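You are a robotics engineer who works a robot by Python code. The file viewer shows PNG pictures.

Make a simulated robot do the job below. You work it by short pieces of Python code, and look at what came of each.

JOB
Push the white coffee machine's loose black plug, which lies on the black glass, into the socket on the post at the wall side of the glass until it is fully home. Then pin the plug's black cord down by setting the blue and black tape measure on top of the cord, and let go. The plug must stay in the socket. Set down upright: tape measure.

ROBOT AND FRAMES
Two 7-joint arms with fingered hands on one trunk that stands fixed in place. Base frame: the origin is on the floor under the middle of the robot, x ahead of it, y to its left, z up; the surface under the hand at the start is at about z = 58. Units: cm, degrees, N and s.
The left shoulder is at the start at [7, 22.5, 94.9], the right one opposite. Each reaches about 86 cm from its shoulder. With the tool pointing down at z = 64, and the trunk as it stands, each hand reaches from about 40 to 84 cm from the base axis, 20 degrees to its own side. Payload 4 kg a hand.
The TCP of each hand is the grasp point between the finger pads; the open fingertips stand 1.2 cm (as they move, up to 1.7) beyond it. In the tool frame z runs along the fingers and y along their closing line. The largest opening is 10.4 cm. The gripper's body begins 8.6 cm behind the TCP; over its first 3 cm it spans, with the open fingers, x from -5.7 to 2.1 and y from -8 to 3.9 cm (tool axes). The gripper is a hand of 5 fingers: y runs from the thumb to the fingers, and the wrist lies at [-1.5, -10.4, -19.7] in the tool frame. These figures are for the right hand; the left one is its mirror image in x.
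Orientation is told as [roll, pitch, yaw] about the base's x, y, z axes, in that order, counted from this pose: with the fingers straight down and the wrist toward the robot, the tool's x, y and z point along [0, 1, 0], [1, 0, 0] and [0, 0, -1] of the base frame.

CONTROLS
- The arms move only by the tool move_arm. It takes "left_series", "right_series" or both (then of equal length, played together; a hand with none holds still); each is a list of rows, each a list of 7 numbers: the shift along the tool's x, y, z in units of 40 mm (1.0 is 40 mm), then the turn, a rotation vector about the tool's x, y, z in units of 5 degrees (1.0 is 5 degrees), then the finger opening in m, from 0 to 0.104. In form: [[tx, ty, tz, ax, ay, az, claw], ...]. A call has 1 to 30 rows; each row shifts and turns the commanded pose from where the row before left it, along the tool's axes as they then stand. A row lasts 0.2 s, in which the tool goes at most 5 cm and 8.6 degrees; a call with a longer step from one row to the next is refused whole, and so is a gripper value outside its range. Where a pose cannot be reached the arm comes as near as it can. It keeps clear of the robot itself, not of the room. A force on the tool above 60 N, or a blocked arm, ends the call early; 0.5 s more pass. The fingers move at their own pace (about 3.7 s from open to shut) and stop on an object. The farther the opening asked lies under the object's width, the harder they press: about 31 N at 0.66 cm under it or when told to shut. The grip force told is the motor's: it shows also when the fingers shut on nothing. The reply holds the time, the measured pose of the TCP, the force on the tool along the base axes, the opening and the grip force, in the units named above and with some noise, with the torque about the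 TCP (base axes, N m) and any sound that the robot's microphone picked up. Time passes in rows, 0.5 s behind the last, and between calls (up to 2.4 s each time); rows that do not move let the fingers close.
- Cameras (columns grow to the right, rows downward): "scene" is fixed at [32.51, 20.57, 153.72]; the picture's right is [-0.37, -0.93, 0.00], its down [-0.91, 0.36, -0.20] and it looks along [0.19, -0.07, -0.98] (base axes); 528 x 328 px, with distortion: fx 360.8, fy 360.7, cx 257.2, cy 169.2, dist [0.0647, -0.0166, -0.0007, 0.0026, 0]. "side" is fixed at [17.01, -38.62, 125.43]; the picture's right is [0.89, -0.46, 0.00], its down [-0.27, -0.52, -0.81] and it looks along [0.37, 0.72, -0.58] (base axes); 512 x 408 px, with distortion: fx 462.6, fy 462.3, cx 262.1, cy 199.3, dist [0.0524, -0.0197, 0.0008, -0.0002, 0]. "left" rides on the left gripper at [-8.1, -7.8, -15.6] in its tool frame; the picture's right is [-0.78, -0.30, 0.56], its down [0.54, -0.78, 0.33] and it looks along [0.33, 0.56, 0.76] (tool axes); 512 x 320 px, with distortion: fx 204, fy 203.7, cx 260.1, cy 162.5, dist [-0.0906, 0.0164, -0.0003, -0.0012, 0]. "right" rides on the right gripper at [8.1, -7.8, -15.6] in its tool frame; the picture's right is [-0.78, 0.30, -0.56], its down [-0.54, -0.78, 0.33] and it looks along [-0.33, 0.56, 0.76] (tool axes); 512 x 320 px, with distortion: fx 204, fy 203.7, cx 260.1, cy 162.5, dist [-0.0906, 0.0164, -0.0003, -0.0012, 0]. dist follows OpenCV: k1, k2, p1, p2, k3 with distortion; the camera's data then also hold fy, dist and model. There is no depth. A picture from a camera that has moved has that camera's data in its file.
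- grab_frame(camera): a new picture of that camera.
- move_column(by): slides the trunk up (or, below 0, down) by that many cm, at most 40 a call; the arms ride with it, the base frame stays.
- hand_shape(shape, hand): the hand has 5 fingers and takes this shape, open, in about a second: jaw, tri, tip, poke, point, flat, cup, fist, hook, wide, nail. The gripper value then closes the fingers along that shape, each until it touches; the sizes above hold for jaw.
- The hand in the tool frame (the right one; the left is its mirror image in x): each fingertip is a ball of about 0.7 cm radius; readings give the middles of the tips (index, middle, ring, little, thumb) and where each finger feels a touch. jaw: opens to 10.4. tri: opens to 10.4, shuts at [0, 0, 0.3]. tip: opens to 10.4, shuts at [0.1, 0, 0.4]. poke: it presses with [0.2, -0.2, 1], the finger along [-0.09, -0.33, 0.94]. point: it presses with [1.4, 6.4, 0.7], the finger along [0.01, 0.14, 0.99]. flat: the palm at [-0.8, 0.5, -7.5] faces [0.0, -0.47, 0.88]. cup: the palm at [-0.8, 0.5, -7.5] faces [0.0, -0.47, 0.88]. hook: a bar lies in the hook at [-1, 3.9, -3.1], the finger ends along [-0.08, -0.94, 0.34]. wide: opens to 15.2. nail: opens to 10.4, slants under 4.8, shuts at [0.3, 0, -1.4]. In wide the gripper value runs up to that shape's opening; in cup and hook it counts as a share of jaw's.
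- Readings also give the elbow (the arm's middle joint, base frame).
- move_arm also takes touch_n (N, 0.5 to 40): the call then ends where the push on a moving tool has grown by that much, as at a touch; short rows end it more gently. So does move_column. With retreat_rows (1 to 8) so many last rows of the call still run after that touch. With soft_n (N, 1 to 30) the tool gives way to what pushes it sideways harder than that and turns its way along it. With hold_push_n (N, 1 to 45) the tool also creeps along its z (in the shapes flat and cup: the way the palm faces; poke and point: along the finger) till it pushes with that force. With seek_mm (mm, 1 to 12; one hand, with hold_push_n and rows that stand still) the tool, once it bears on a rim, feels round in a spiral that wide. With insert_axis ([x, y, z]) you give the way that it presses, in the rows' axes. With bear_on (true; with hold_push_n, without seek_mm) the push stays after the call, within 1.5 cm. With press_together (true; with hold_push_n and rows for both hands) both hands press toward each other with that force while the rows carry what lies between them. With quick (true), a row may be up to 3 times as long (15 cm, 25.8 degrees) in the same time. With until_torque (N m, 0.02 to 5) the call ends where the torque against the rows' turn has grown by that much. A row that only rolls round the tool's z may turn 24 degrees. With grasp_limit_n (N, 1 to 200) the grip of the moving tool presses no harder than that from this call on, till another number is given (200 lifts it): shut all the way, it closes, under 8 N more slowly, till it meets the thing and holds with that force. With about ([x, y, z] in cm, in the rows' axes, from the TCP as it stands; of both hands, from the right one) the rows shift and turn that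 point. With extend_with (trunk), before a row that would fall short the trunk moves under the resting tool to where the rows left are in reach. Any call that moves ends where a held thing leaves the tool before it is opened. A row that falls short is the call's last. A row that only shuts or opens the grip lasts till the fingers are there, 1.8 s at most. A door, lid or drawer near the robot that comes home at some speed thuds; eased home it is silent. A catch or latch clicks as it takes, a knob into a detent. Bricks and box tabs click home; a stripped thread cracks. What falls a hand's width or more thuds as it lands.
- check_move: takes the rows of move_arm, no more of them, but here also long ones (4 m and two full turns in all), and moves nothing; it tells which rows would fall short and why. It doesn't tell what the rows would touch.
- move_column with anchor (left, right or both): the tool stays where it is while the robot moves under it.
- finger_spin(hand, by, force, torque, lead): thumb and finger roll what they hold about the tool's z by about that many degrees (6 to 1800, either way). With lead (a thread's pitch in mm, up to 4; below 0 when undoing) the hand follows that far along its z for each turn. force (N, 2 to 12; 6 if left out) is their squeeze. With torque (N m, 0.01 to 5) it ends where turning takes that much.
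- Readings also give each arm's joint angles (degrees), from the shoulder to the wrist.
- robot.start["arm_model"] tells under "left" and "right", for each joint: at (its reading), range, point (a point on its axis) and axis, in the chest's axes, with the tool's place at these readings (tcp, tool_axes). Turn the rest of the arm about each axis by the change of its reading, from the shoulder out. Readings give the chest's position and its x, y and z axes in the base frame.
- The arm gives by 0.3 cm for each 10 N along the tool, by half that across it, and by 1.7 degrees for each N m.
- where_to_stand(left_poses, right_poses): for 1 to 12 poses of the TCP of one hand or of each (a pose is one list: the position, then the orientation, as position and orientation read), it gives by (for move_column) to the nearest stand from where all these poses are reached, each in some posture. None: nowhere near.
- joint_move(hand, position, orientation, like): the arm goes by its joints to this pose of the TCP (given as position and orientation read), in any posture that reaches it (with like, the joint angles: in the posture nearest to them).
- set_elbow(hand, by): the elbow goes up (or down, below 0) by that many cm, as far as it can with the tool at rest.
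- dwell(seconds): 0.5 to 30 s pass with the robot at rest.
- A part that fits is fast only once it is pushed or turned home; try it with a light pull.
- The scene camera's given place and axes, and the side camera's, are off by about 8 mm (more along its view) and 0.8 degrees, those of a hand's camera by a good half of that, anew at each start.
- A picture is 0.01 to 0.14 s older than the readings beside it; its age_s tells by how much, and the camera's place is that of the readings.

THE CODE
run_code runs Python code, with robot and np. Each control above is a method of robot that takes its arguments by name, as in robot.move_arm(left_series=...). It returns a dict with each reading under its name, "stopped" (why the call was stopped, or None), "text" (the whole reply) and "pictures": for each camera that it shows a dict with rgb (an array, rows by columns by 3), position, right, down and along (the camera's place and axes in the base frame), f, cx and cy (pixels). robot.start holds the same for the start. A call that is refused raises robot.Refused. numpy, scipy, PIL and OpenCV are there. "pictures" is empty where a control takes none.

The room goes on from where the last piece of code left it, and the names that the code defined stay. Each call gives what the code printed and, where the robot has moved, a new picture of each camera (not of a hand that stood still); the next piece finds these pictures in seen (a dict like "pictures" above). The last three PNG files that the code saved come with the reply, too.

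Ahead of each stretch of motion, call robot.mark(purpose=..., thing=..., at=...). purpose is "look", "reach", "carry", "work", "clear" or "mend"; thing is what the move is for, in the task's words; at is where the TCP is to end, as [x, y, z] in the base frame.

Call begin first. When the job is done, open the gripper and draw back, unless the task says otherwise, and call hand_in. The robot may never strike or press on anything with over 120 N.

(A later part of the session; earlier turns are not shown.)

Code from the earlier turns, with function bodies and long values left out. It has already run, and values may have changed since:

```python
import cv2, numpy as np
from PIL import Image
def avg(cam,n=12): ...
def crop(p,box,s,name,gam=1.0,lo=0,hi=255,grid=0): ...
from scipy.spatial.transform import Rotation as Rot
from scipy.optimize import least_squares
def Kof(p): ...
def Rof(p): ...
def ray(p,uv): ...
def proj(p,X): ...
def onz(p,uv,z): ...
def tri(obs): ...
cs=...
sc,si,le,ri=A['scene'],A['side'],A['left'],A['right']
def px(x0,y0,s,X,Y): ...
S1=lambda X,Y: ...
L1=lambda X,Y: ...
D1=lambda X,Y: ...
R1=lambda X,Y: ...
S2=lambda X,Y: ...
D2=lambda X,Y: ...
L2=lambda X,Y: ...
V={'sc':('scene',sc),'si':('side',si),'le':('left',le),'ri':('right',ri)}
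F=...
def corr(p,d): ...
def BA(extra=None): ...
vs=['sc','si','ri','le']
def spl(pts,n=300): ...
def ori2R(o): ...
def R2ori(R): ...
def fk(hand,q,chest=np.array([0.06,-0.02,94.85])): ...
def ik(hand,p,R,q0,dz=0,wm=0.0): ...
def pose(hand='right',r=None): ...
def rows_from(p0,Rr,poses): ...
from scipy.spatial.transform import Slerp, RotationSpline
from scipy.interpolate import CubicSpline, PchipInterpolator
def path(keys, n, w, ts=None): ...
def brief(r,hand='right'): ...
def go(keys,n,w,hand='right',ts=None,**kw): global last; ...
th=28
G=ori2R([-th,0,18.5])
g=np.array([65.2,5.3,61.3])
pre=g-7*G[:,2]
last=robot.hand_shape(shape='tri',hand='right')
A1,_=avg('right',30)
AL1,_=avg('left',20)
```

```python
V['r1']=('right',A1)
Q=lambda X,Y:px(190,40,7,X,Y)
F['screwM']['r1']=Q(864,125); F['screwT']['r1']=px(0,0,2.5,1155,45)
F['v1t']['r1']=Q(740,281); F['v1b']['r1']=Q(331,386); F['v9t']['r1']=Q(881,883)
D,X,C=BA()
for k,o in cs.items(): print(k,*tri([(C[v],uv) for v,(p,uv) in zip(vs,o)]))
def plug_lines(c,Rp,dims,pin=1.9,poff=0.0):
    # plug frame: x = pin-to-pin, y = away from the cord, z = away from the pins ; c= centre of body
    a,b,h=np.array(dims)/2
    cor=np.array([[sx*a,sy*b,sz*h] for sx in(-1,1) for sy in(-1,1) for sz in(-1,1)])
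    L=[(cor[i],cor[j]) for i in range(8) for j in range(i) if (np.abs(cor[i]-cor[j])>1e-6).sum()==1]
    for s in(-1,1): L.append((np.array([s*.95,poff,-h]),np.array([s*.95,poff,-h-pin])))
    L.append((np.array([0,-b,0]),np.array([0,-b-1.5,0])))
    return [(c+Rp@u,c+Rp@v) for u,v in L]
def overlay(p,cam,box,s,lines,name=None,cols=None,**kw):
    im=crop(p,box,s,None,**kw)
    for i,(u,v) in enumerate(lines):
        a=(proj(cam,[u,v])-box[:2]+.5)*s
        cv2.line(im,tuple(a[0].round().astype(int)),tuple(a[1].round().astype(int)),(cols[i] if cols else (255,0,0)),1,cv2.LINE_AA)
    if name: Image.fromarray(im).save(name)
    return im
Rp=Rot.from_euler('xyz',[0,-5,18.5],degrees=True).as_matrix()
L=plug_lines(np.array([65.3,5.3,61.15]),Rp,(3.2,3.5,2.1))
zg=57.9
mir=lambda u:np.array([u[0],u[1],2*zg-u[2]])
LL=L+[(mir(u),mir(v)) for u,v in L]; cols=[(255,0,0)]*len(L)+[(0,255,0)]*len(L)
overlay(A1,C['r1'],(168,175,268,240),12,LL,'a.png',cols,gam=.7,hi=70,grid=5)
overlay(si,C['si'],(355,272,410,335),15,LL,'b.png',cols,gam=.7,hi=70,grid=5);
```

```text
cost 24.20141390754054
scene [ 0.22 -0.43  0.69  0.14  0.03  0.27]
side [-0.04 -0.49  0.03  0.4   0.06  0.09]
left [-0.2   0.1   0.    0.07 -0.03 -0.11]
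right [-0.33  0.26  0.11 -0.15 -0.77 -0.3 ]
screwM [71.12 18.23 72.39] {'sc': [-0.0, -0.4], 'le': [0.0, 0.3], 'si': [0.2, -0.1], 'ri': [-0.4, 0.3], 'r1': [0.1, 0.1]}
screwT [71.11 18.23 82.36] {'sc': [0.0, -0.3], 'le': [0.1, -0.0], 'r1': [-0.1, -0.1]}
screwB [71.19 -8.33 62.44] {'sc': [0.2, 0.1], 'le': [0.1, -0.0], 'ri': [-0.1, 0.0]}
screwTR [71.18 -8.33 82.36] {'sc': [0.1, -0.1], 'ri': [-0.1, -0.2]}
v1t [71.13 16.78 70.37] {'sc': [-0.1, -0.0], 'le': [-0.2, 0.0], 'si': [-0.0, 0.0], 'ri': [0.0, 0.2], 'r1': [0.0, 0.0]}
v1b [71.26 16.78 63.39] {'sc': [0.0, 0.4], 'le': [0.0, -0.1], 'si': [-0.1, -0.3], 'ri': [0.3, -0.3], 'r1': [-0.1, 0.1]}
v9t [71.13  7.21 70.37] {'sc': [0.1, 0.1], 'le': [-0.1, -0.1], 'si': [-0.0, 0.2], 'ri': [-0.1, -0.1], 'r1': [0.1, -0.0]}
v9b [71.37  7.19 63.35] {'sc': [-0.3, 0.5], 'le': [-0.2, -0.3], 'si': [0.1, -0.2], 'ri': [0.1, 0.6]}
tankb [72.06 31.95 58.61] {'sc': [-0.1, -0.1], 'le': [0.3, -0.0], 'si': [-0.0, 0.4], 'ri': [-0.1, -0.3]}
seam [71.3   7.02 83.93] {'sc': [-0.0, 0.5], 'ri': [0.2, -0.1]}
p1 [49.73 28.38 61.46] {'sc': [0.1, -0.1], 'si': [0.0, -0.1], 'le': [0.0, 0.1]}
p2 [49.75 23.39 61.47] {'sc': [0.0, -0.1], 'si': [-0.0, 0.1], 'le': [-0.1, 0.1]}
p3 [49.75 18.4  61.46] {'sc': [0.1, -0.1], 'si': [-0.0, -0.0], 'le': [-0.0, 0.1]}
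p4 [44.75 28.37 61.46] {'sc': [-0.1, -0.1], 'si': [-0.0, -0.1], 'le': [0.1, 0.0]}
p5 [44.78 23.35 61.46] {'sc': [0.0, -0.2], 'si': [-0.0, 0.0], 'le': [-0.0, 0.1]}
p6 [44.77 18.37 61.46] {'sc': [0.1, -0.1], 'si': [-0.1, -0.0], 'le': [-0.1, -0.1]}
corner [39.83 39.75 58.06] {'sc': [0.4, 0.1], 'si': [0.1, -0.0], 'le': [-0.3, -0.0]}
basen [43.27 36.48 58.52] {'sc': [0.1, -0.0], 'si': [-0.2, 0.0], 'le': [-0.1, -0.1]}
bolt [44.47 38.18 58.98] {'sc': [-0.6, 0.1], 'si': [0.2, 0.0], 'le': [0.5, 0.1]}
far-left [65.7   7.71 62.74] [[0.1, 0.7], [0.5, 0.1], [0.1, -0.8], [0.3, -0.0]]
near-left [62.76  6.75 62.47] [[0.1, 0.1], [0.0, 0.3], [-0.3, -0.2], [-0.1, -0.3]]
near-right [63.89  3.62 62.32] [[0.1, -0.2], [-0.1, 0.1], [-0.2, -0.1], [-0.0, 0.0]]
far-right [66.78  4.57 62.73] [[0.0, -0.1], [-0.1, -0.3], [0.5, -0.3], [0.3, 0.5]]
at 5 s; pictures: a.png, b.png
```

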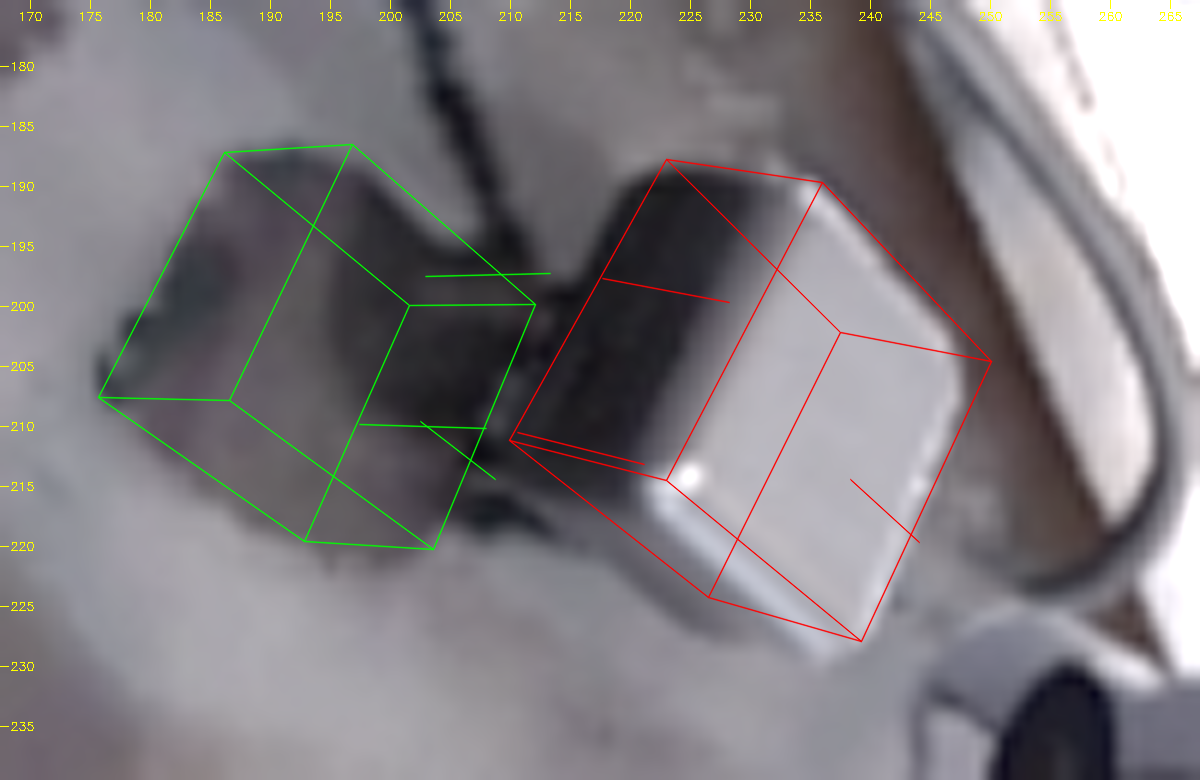

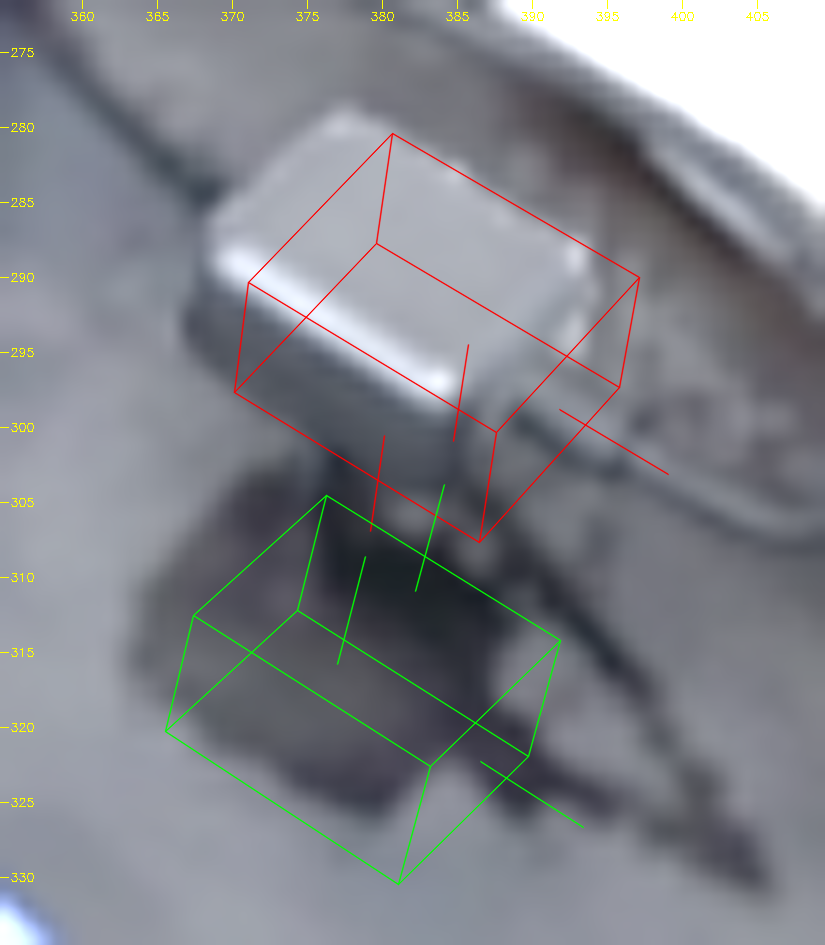

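```python
def ray_box_dist(o,d,c,Rp,half):
    ol=Rp.T@(o-c); dl=Rp.T@d; t0=-ol@dl
    ts=t0+np.linspace(-4,4,321); pts=ol+ts[:,None]*dl
    q=np.abs(pts)-half
    return (np.linalg.norm(np.maximum(q,0),axis=1)+np.minimum(q.max(1),0)).min()
a1=lambda X,Y:px(168,175,12,X,Y); b1=lambda X,Y:px(355,272,17,X,Y); c1=lambda X,Y:px(100,145,18,X,Y); d1=lambda X,Y:px(243,93,24,X,Y)
sil={'r1':[a1(*p) for p in [(590,255),(612,205),(640,175),(690,168),(750,171),(800,176),(850,215),(900,272),(945,325),(962,390),(935,480),(900,560),(870,630),(825,662),(740,642),(690,625),(640,578),(560,540)]],
'si':[b1(*p) for p in [(300,185),(350,137),(395,118),(470,157),(560,212),(650,262),(676,315),(655,410),(230,260),(217,330),(207,375),(250,430),(330,482),(470,556)]],
'ri':[c1(*p) for p in [(340,168),(450,200),(600,235),(665,285),(640,380),(540,575),(450,565),(330,532),(230,500)]],
'sc':[d1(*p) for p in [(360,318),(450,245),(515,207),(590,265),(695,410),(690,520),(580,590),(490,640),(400,585),(300,490),(272,400)]]}
silm={'r1':[a1(*p) for p in [(230,160),(300,150),(370,170),(420,220),(175,250),(125,330),(140,430),(230,510),(310,555),(390,565)]],
'si':[b1(*p) for p in [(290,535),(220,595),(165,660),(145,745),(220,815),(330,885),(420,925),(480,880)]]}
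def fitplug(x):
    c=x[:3]; Rp=Rot.from_euler('xyz',x[3:6],degrees=True).as_matrix(); r=x[9]; half=x[6:9]/2-r; out=[]
    for v,pts in sil.items():
        for uv in pts:
            o,d=ray(C[v],uv); out.append((ray_box_dist(o,d,c,Rp,half)-r)*C[v]['f']/np.linalg.norm(o-c))
    for v,pts in silm.items():
        for uv in pts:
            o,d=ray(C[v],uv); o=np.array([o[0],o[1],2*x[10]-o[2]]); d=d*[1,1,-1]
            out.append(0.5*(ray_box_dist(o,d,c,Rp,half)-r)*C[v]['f']/np.linalg.norm(o-c))
    return np.r_[out,(r-.35)/.2]
s=least_squares(fitplug,[64.9,5.68,61.5,0,-5,18.5,3.2,3.5,2.1,.35,58.2],diff_step=None,loss='soft_l1'); print(s.x,np.abs(s.fun).mean())
pc=s.x[:3]; Rp=Rot.from_euler('xyz',s.x[3:6],degrees=True).as_matrix(); dims=s.x[6:9]; zg=s.x[10]
L=plug_lines(pc,Rp,dims); print('pin tips',L[12][1],L[13][1])
LL=L+[(mir(u),mir(v)) for u,v in L]
overlay(A1,C['r1'],(168,175,268,240),12,LL,'a.png',cols,gam=.7,hi=70,grid=5)
def tips_overlay(Aimg,cam,box,s,name,**kw):
    im=crop(Aimg,box,s,None,**kw); p,R=pose()
    for t in last['right_fingertips']:
        W=p+R@np.array(t)
        for cc,col in((cam,(255,0,0)),(Aimg,(0,255,255))):
            a=(proj(cc,W)[0]-box[:2]+.5)*s; rad=.7*cc['f']/np.linalg.norm(W-cc['position'])*s
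            cv2.circle(im,tuple(a.round().astype(int)),int(rad),col,1,cv2.LINE_AA)
    Image.fromarray(im).save(name)
tips_overlay(A1,C['r1'],(225,125,335,270),7,'b.png',gam=.6,hi=160,grid=10)
```

```text
[64.75  5.71 61.57  0.54 -0.26 18.24  3.49  3.8   2.3   0.4  58.54] 0.30538448125240203
pin tips [63.86  5.44 58.51] [65.66  6.04 58.52]
at 5 s; pictures: a.png, b.png
```

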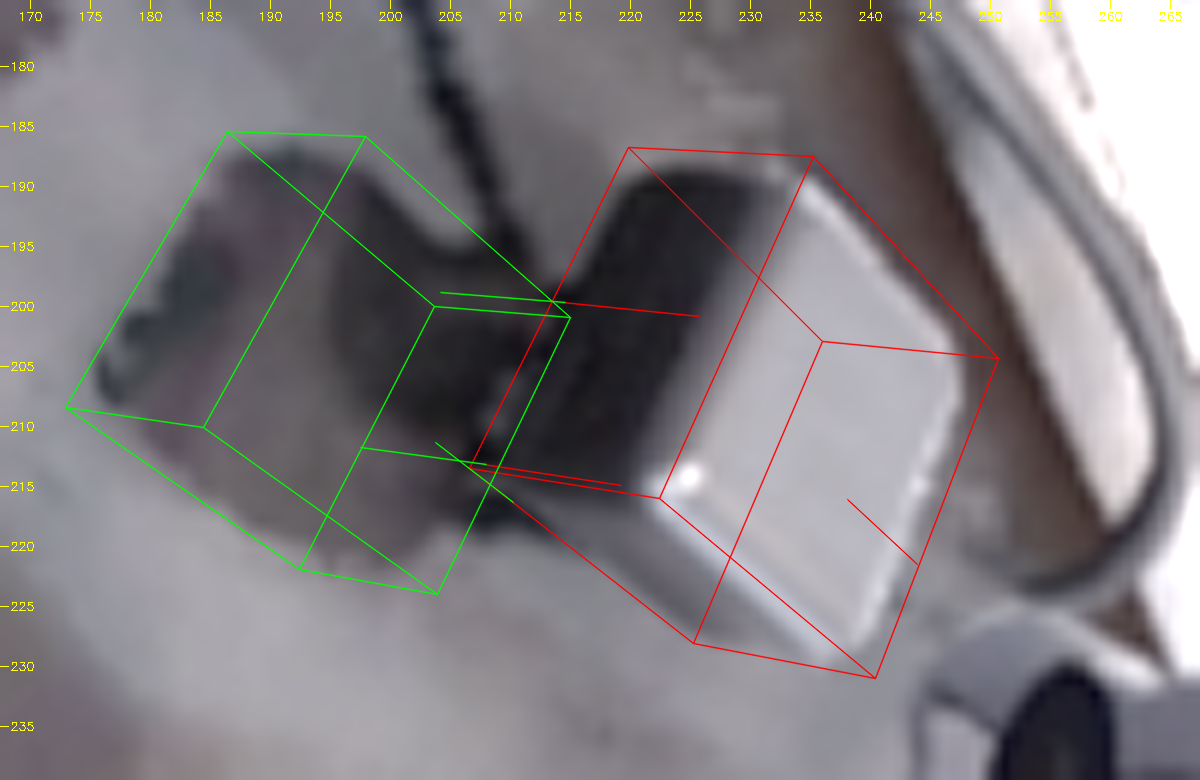

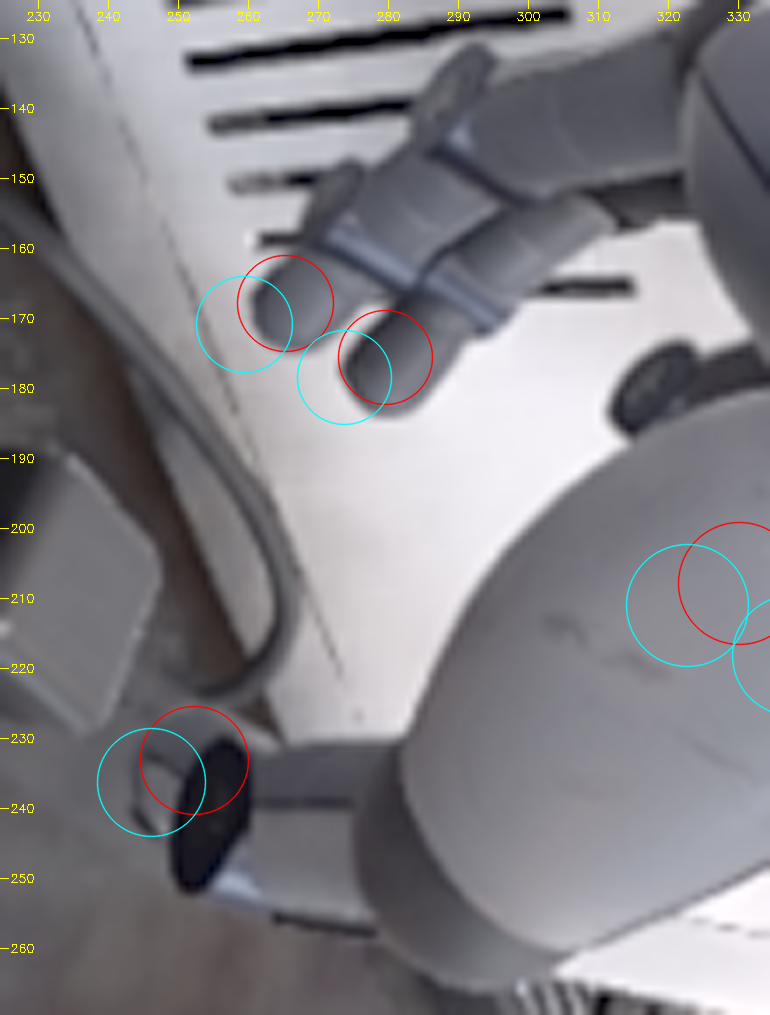

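```python
Rp0=Rot.from_euler('z',18.3,degrees=True).as_matrix()
G=ori2R([-28,0,18.3]); g=pc+Rp0@np.array([0,0.22,0.42]); print(g)
robot.mark(purpose='reach',thing='black plug',at=[float(v) for v in g])
go([(g,G)],10,4.5,touch_n=4)
A2,_=avg('right',20); C2=corr(A2,D['right'])
overlay(A2,C2,(205,140,335,270),8,L,'a.png',None,gam=.6,hi=110,grid=10)
tips_overlay(A2,C2,(205,140,335,270),8,'b.png',gam=.6,hi=110,grid=10)
```

```text
[64.69  5.92 61.99]
t 7.5 stopped None
   right_position: [64.63, 5.97, 62.0]
   right_orientation: [-27.9, 0.1, 18.4]
   right_wrist_force: [0.2, 0.0, -0.2]
   right_wrist_torque: [0.0, 0.03, -0.02]
   right_width: 4.59
   right_grasp_force: 0.1
   right_shape: tri
   right_fingertips: [[0.92, 3.08, 0.39], [-0.93, 2.97, 0.39], [-2.54, -0.67, -5.48], [-3.66, -0.82, -6.01], [-0.01, -3.05, 0.29]]
   right_joint angles: [74.1, -6.1, -93.6, 58.7, 31.4, -76.1, 48.4]
   right_elbow: [38.41, -17.14, 85.62]
   right joints allow a turn about the tool's z of: [30.0, -70.0]
   chest position: [0.06, -0.01, 94.82]
at 7 s; pictures: scene, right, side, a.png, b.png
```

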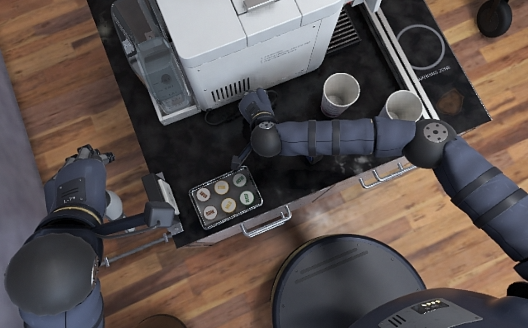

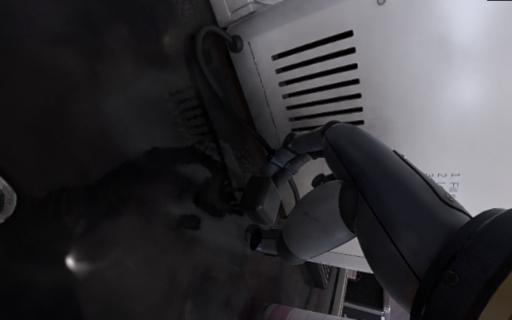

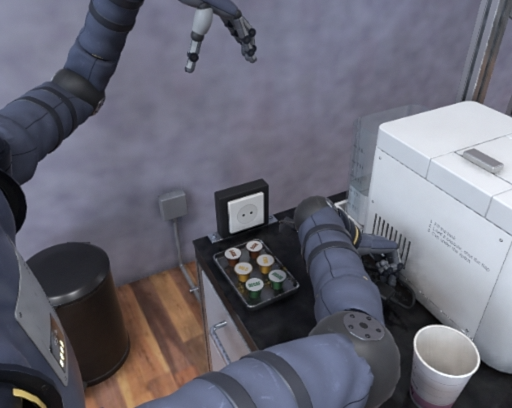

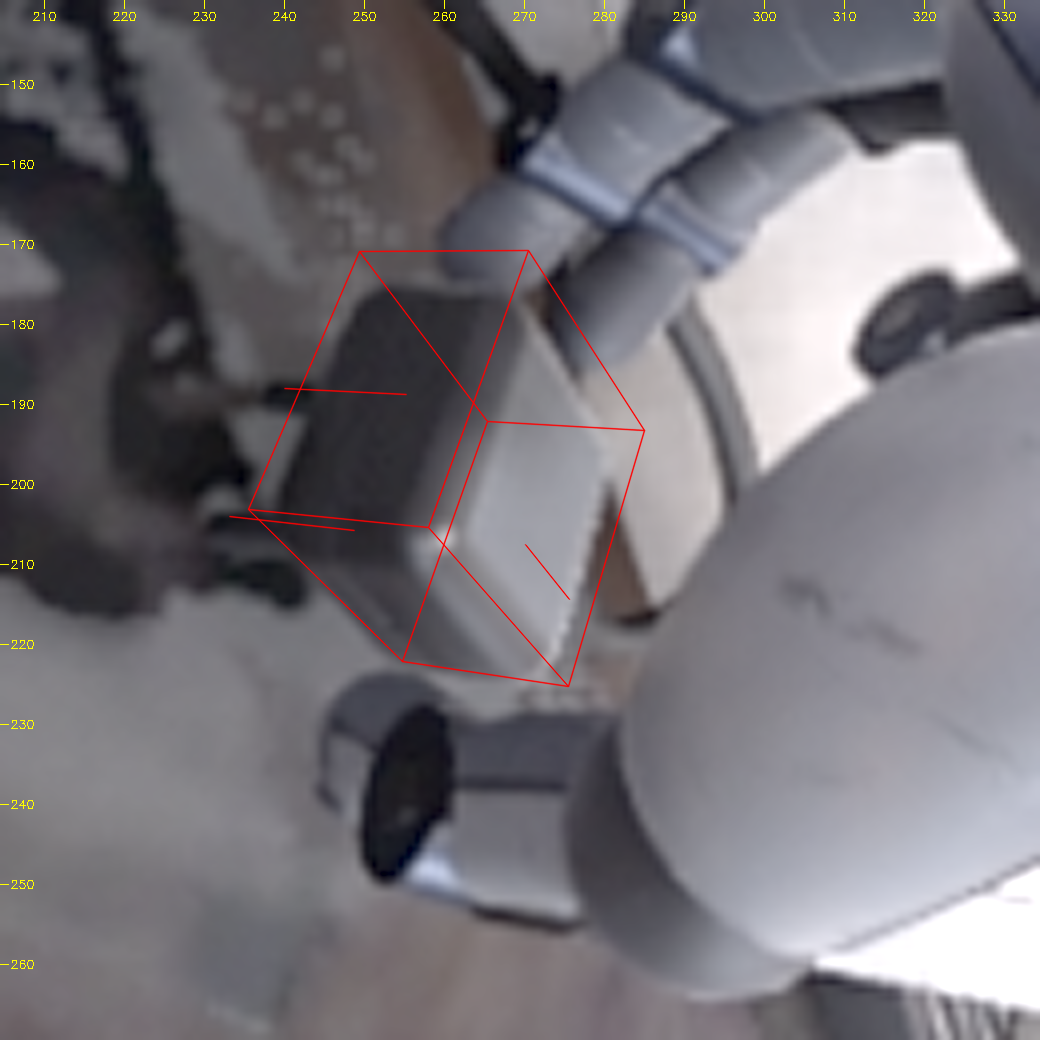

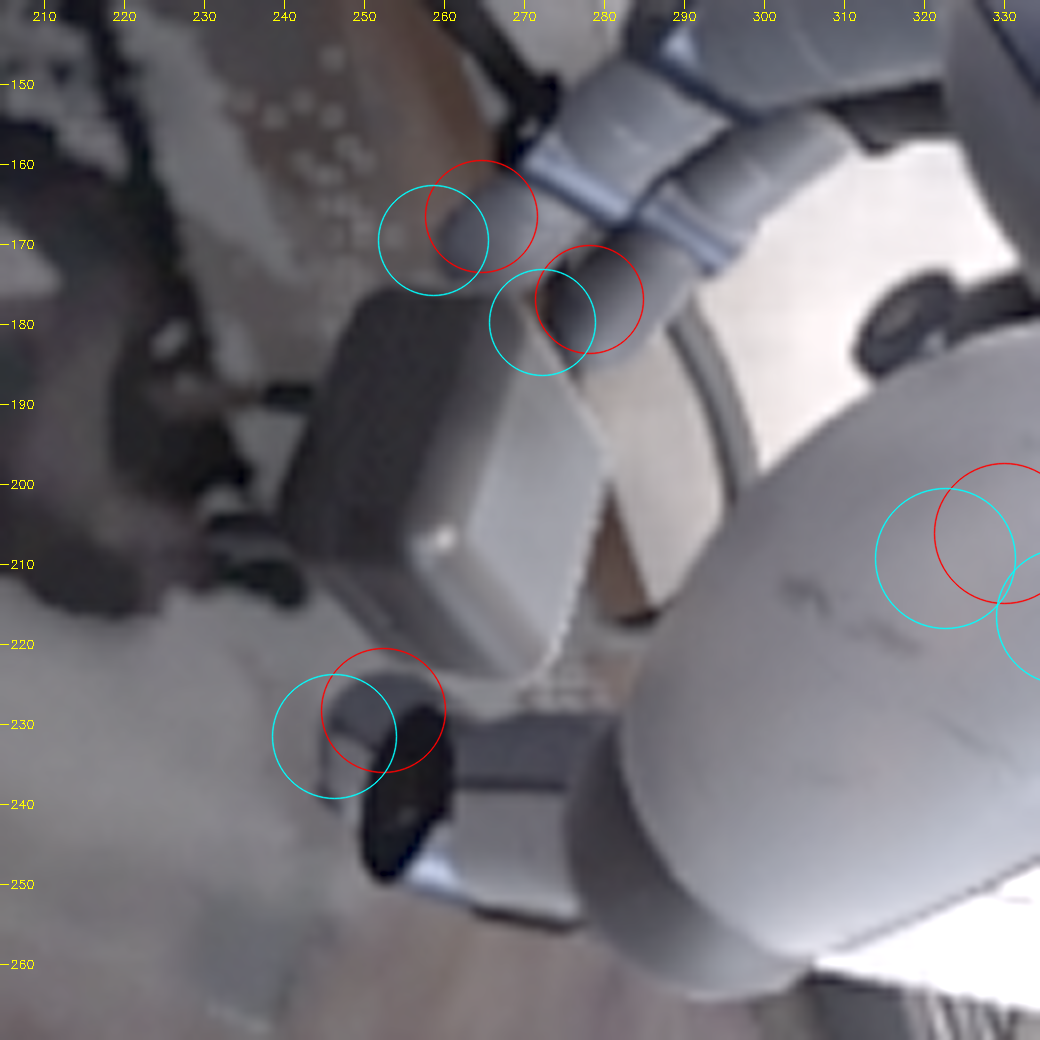

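```python
for i in range(4):
    r=robot.grab_frame(camera='right'); q=r['pictures']['right']; print(q['position'],q['along'],q['right'],list(r.keys()))
def cam_in_tool(q,r):
    p,R=pose('right',r); return R.T@(q['position']-p), Rof(q)@R
print(cam_in_tool(robot.start['pictures']['right'],robot.start))
print(cam_in_tool(last['pictures']['right'],last) if 'right' in last['pictures'] else None)
print(cam_in_tool(A2,last))
print(seen['right']['position'])
```

```text
[52.79 17.18 71.99] [ 0.73 -0.44 -0.52] [ 0.42 -0.31  0.85] ['stopped', 'text', 'taken', 'pictures']
[52.79 17.18 71.99] [ 0.73 -0.44 -0.52] [ 0.42 -0.31  0.85] ['stopped', 'text', 'taken', 'pictures']
[52.79 17.18 71.99] [ 0.73 -0.44 -0.52] [ 0.42 -0.31  0.85] ['stopped', 'text', 'taken', 'pictures']
[52.79 17.18 71.99] [ 0.73 -0.44 -0.52] [ 0.42 -0.31  0.85] ['stopped', 'text', 'taken', 'pictures']
(array([  8.16,  -7.72, -15.58]), array([[-0.78,  0.3 , -0.56],
       [-0.53, -0.78,  0.33],
       [-0.33,  0.55,  0.76]]))
None
(array([  8.04,  -7.71, -15.54]), array([[-0.78,  0.3 , -0.56],
       [-0.53, -0.78,  0.33],
       [-0.33,  0.56,  0.76]]))
[52.79 17.18 71.99]
at 7 s; pictures: none, as the robot has not moved
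```

```python
r1read={'right_position':[64.07,8.36,67.52],'right_orientation':[-27.9,0.2,18.4]}
CT=[cam_in_tool(robot.start['pictures']['right'],robot.start),cam_in_tool(A1,r1read),cam_in_tool(A2,last)]
def toolcam():
    pos=np.mean([c[0] for c in CT]+[[8.1,-7.78,-15.58]],axis=0); Rm=Rot.from_matrix([c[1] for c in CT]).mean().as_matrix()
    q=dict(A2); q['position']=pos; q['right'],q['down'],q['along']=Rm
    return corr(q,D['right'])
TC=toolcam(); print(TC['position'])
e1=lambda X,Y:px(205,140,8,X,Y)
s2=[e1(*p) for p in [(295,450),(330,360),(355,305),(385,288),(480,292),(520,305),(560,365),(600,430),(609,470),(595,540),(570,620),(550,668),(520,683),(450,672),(400,645),(350,598),(300,550),(279,510)]]
pins2=[(1,e1(290,395)),(1,e1(265,394)),(-1,e1(260,527)),(-1,e1(220,522))]
def line_dist(o,d,a,u):
    n=np.cross(d,u); return (a-o)@n/np.linalg.norm(n)
def fit_in(cam,silp,pins,c0,R0_,dm,r=0.4,free=False,prior=(1.0,10)):
    rays=[ray(cam,uv) for uv in silp]; pr=[(s_,ray(cam,uv)) for s_,uv in pins]
    def f(x):
        c=c0+x[:3]; R=R0_@Rot.from_rotvec(np.radians(x[3:6])).as_matrix(); dd=dm+x[6:9]; rr=r+x[9]
        k=cam['f']/np.linalg.norm(c-cam['position'])/0.5
        return np.r_[[(ray_box_dist(o,d,c,R,dd/2-rr)-rr)*k for o,d in rays],[line_dist(o,d,c+R[:,0]*.95*s_,R[:,2])*k for s_,(o,d) in pr],x[:3]/prior[0],x[3:6]/prior[1],x[6:]/(0.1 if free else 0.001)]
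    s=least_squares(f,np.zeros(10),diff_step=None,x_scale=1.0)
    return c0+s.x[:3],R0_@Rot.from_rotvec(np.radians(s.x[3:6])).as_matrix(),s
p,R=pose()
ct,Rt,s=fit_in(TC,s2,pins2,R.T@(pc-p),R.T@Rp0,dims,free=True,prior=(0.15,1.5)); print(s.x,np.abs(s.fun).mean(), dims+s.x[6:9])
for t in np.array(last['right_fingertips'])[[0,1,4]]: print(Rt.T@(t-ct))
```

```text
[  8.19  -7.95 -15.22]
[-0.   -0.14  0.11  1.75 -1.38  0.48 -0.11  0.08 -0.07  0.08] 0.6658145264031072 [3.37 3.88 2.24]
[ 3.19  0.94 -0.36]
[ 3.09 -0.66  0.56]
[-2.93  0.23  0.35]
at 7 s; pictures: none, as the robot has not moved
```

```python
robot.mark(purpose='reach',thing='black plug',at=[float(v) for v in g])
last=robot.move_arm(right_series=[[0,0,0,0,0,0,0.024]]*2); brief(last)
A3,_=avg('right',20); CT.append(cam_in_tool(A3,last)); TC=toolcam()
overlay(A3,TC,(205,140,335,270),8,plug_lines(ct,Rt,dims),'a.png',None,gam=.6,hi=110,grid=10);
```

```text
t 8.8 stopped None
   right_position: [64.67, 5.98, 61.96]
   right_orientation: [-27.9, 0.1, 18.4]
   right_wrist_force: [-0.8, -0.4, -0.4]
   right_mean force: [0.23, -0.04, 0.11]
   right_wrist_torque: [-0.01, -0.06, 0.0]
   right_width: 2.84
   right_grasp_force: 26.4
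   right_shape: tri
   right_fingertips: [[0.94, 2.3, 0.43], [-0.76, 2.32, 0.26], [-2.47, -0.69, -6.24], [-3.56, -0.72, -6.88], [0.13, -2.05, 0.16]]
   right_touch: [[0.94, 1.86, 0.4], [-0.82, 1.95, 0.34], -, -, [0.13, -1.75, 0.14]]
   right_joint angles: [74.0, -6.2, -93.5, 58.6, 31.4, -75.9, 48.3]
   right_elbow: [38.41, -17.14, 85.62]
   right joints allow a turn about the tool's z of: [30.0, -70.0]
   chest position: [0.06, -0.01, 94.82]
at 9 s; pictures: scene, right, side, a.png
```

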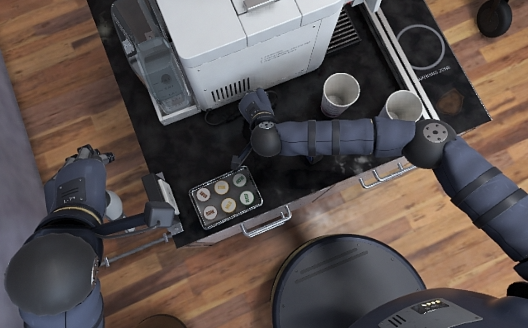

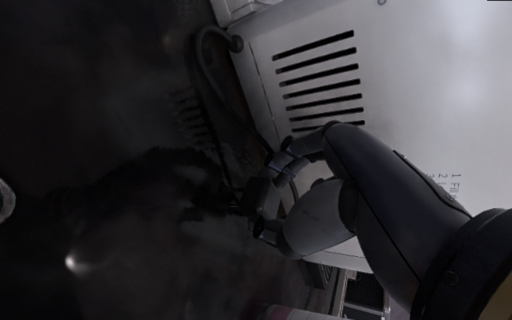

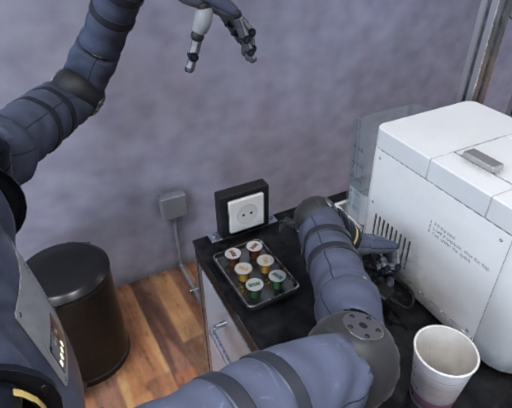

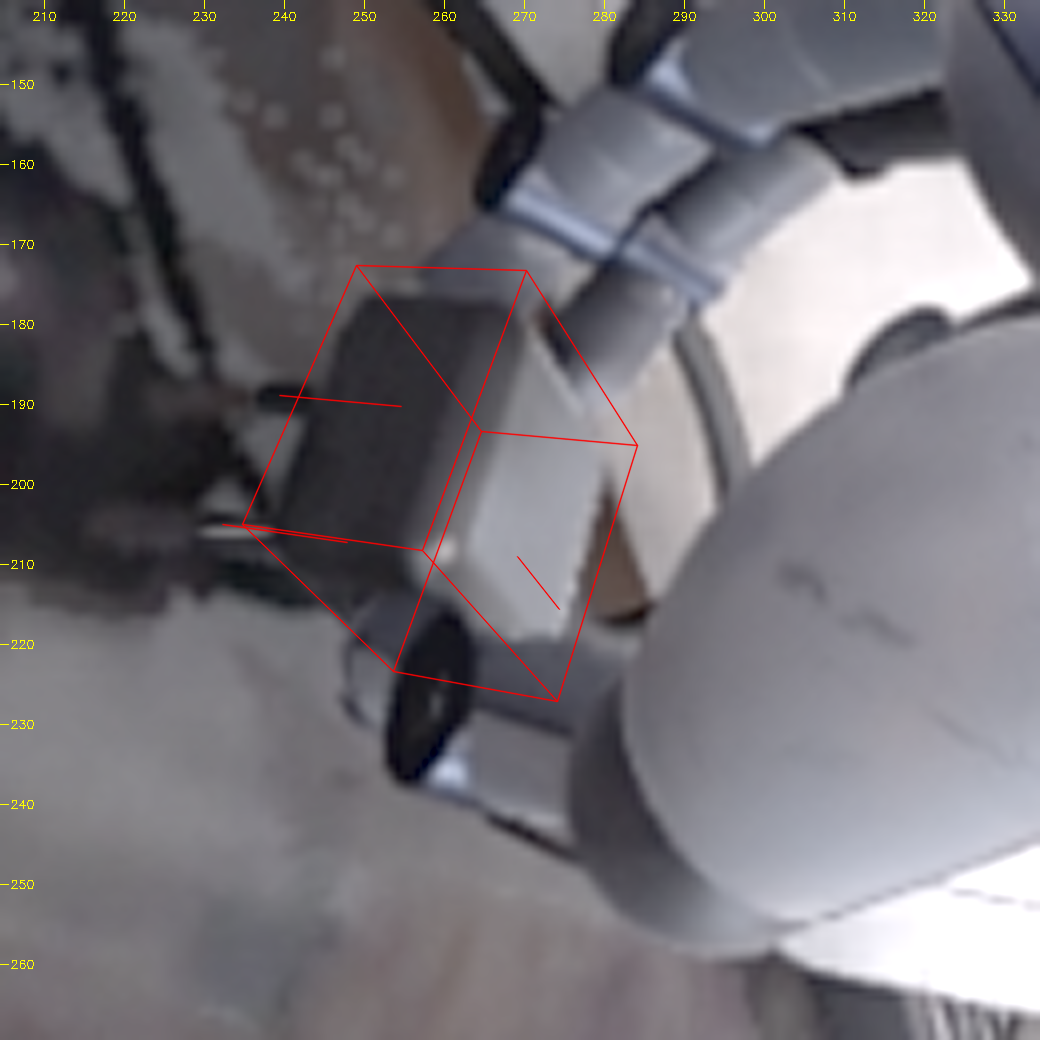

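```python
print('base far',*tri([(C['si'],(277.7,220)),(C['le'],(330,188.5)),(C['sc'],(161.7,171.3))]), X['basen'])
print('plate top near',*tri([(C['si'],(228.5,202.5)),(C['le'],(346.5,227.5))]))
print('plate top far',*tri([(C['si'],(262.5,193)),(C['le'],(330,194))]))
b2=lambda X,Y:px(205,170,12,X,Y); c2=lambda X,Y:px(300,175,11,X,Y)
print('post back near',*tri([(C['si'],b2(110,262)),(C['le'],c2(378,752))]))
print('post back far',*tri([(C['si'],b2(685,97)),(C['le'],c2(113,205)),(C['sc'],S2(50,220))]))
print('post front far',*tri([(C['si'],b2(765,182)),(C['le'],c2(232,135)),(C['sc'],S2(143,183))]))
for nm,o in {'tray far-left':[('sc',S2(437,330)),('si',D2(617,130)),('le',L2(172,398))],'tray far-right':[('sc',S2(883,130)),('si',D2(978,543)),('le',L2(665,102))]}.items(): print(nm,*tri([(C[v],uv) for v,uv in o]))
def ony(p,uv,y):
    o,d=ray(p,uv); return o+d*(y-o[1])/d[1]
for y in (35.3,35.6,35.9):
    print(y,'holes',ony(C['si'],b2(463,542),y),ony(C['si'],b2(556,513),y),'corners',[ony(C['si'],b2(*u),y) for u in [(298,415),(708,288),(708,635),(312,770)]])
    print('   le bottom edge',[ony(C['le'],c2(*u),y) for u in [(445,280),(620,600)]],'sc',[ony(C['sc'],S2(*u),y) for u in [(282,277),(360,512)]])
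```

```text
base far [60.03 36.52 59.  ] [[-0.1, -0.0], [-0.2, 0.2], [0.3, -0.2]] [43.27 36.48 58.52]
plate top near [47.67 36.12 68.42] [[0.1, -0.0], [0.0, 0.1]]
plate top far [55.6  35.77 68.55] [[-0.1, 0.1], [-0.0, -0.2]]
post back near [45.83 39.6  69.77] [[0.2, -0.0], [0.0, 0.3]]
post back far [57.46 39.59 69.89] [[0.3, -0.1], [0.0, 0.6], [0.2, -0.3]]
post front far [57.62 36.78 69.58] [[0.1, -0.1], [-0.0, 0.7], [0.2, -0.5]]
tray far-left [52.29 31.57 59.87] [[-0.2, -0.4], [-0.2, 0.1], [0.3, 0.2]]
tray far-right [53.02 15.62 59.87] [[-0.1, -0.3], [0.0, -0.0], [0.2, 0.4]]
35.3 holes [50.6  35.3  64.69] [52.49 35.3  64.69] corners [array([47.48, 35.3 , 68.58]), array([55.63, 35.3 , 68.71]), array([55.64, 35.3 , 60.71]), array([47.4 , 35.3 , 60.53])]
   le bottom edge [array([55.2 , 35.3 , 61.87]), array([47.42, 35.3 , 62.48])] sc [array([55.23, 35.3 , 61.87]), array([47.07, 35.3 , 63.01])]
35.6 holes [50.73 35.6  64.44] [52.63 35.6  64.44] corners [array([47.61, 35.6 , 68.35]), array([55.79, 35.6 , 68.48]), array([55.8 , 35.6 , 60.44]), array([47.53, 35.6 , 60.26])]
   le bottom edge [array([55.91, 35.6 , 59.31]), array([47.75, 35.6 , 59.95])] sc [array([55.67, 35.6 , 60.06]), array([47.35, 35.6 , 61.22])]
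35.9 holes [50.87 35.9  64.19] [52.78 35.9  64.19] corners [array([47.73, 35.9 , 68.11]), array([55.95, 35.9 , 68.25]), array([55.96, 35.9 , 60.18]), array([47.65, 35.9 , 60.  ])]
   le bottom edge [array([56.62, 35.9 , 56.75]), array([48.09, 35.9 , 57.42])] sc [array([56.12, 35.9 , 58.25]), array([47.63, 35.9 , 59.43])]
at 9 s; pictures: none, as the robot has not moved
```

```python
p,R=pose()
Rt=R.T@Rp0; print(ct,R.T@(pc-p))
ct=0.5*(ct+R.T@(pc-p))
H=np.array([51.68,35.6,64.44]); Rs=Rot.from_euler('x',90,degrees=True).as_matrix()
def tcp_for(c,Rpl):
    Rr=Rpl@Rt.T; return np.array(c,float)-Rr@ct,Rr
E=lambda r,y:Rot.from_euler('xyz',[r,0,y],degrees=True).as_matrix()
keys=[tcp_for([64.2,6.3,65.0],E(2,18)),tcp_for([61,17,69],E(40,11)),tcp_for([58,29,67],E(82,2)),tcp_for(H+[0,-4.1,0.4],Rs)]
pp=path([(p,R)]+keys,24,2.4); rows=rows_from(p,R,pp)
print(np.abs(np.array(rows)).max(0)); print(robot.check_move(right_series=rows)['text'])
robot.mark(purpose='carry',thing='black plug',at=[float(v) for v in keys[-1][0]])
last=robot.move_arm(right_series=rows); brief(last)
A4,_=avg('right',20); CT.append(cam_in_tool(A4,last)); TC=toolcam(); rd4=last
L4,_=avg('left',20); D4,_=avg('side',20); S4,_=avg('scene',20)
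overlay(A4,TC,(175,120,335,270),7,plug_lines(ct,Rt,dims),'a.png',None,gam=.7,hi=200,grid=10);
crop(L4,(300,160,420,280),8,'b.png',0.7,0,255,10);
```

```text
[-0.06 -0.11  0.63] [-0.07 -0.01  0.48]
[0.46 0.41 0.34 0.14 1.14 0.21 0.02]
every row is in reach
right fingertips at the last pose, as now bent (base frame): [[54.0, 31.8, 65.7], [54.0, 30.9, 64.2], [51.0, 24.3, 65.8], [51.1, 23.3, 65.1], [49.6, 31.2, 65.0]]
t 14.1 stopped None
   right_position: [51.74, 31.1, 65.03]
   right_orientation: [61.9, -0.2, 0.2]
   right_wrist_force: [1.1, -1.3, -1.3]
   right_wrist_torque: [-0.03, 0.01, -0.02]
   right_width: 2.8
   right_grasp_force: 19.3
   right_shape: tri
   right_fingertips: [[0.82, 2.26, 0.41], [-0.89, 2.2, 0.35], [-2.46, -0.39, -6.52], [-3.61, -0.48, -7.04], [0.11, -2.29, 0.28]]
   right_touch: [[0.71, 1.8, 0.4], [-0.84, 1.79, 0.47], -, -, [0.14, -1.89, 0.32]]
   right_joint angles: [53.9, -6.1, -85.5, 72.5, -0.6, -33.5, 132.3]
   right_elbow: [33.49, -16.69, 75.85]
   right joints allow a turn about the tool's z of: [60.0, -40.0]
   chest position: [0.07, -0.01, 94.89]
at 14 s; pictures: scene, right, side, a.png, b.png
```

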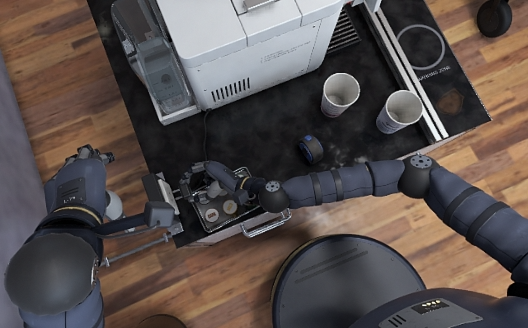

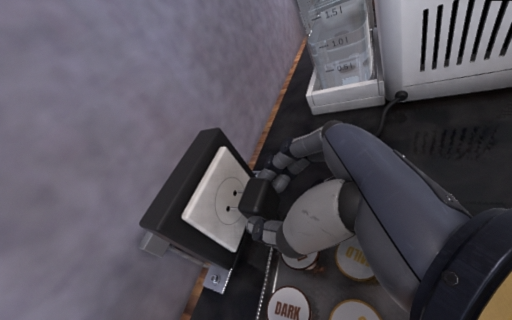

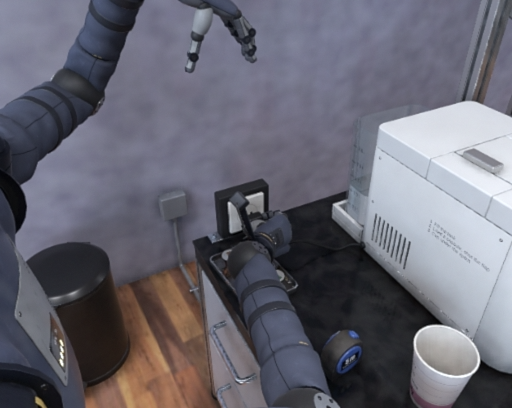

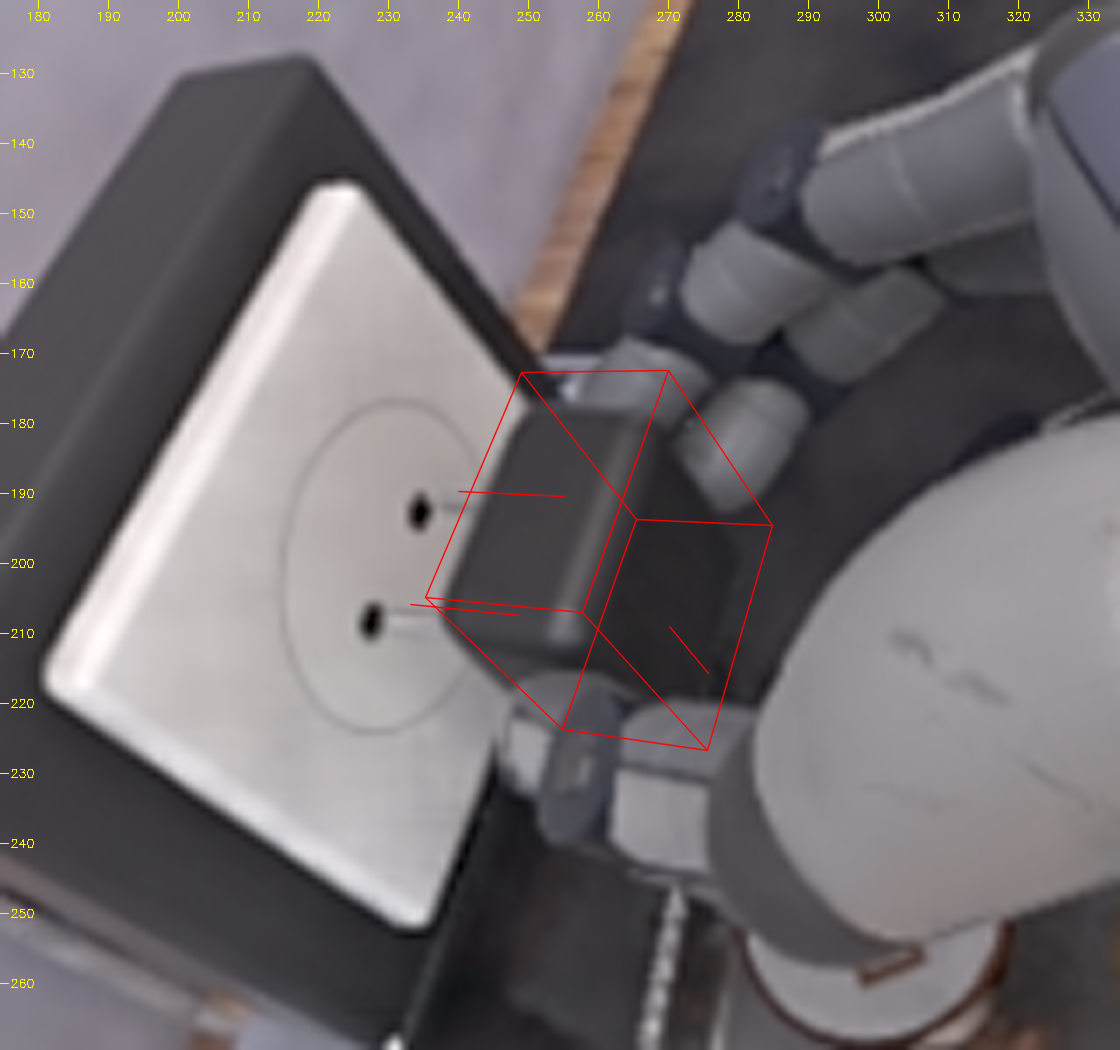

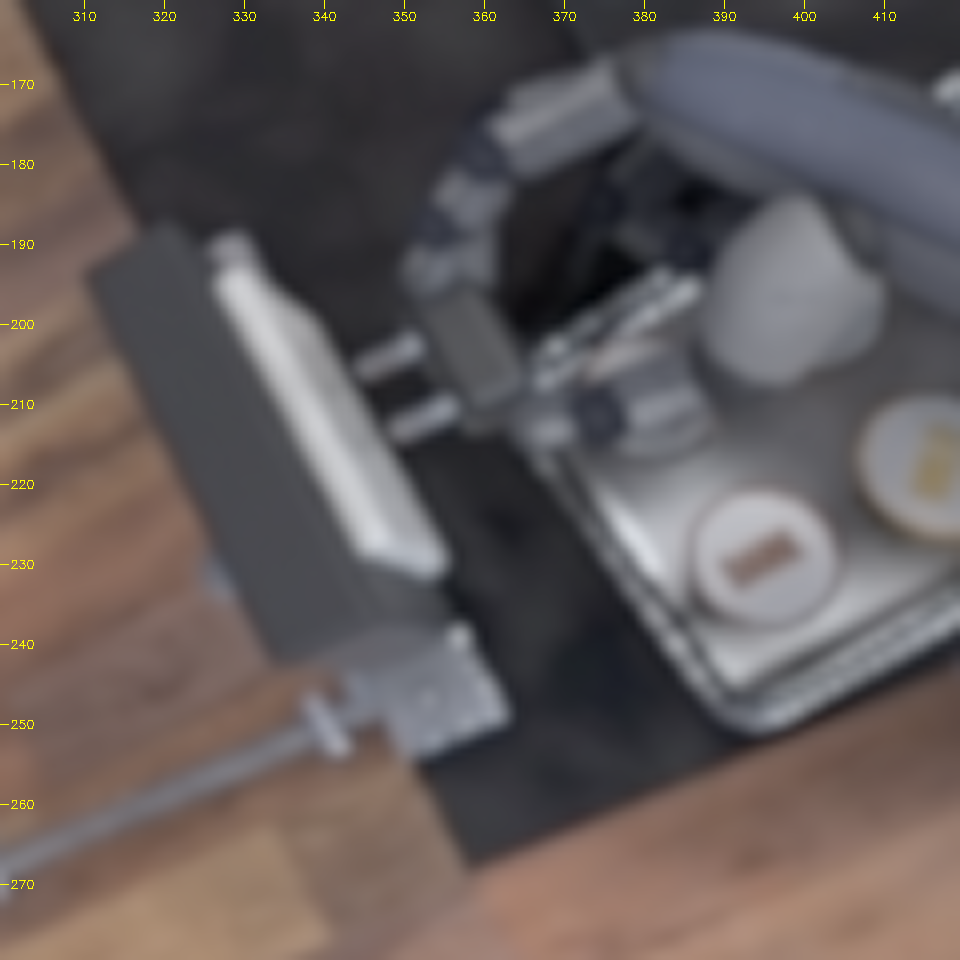

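```python
crop(A4,(205,168,290,232),14,'a.png',0.8,0,220,5)
a=crop(S4,(150,95,280,250),4,None,0.6,0,255,10); b=crop(sc,(150,95,280,250),4,None,0.6,0,255,10)
c=crop(D4,(190,190,380,320),5.475,None,0.6,0,255,10)
Image.fromarray(np.vstack([np.hstack([b,a]),c[:,:1040]])).save('b.png')
a=crop(A4,(300,0,512,125),5,None,0.8,0,255,10); b=crop(A4,(130,195,342,320),5,None,0.7,0,255,10)
Image.fromarray(np.vstack([a,b])).save('c.png')
```

```text
at 14 s; pictures: a.png, b.png, c.png
```

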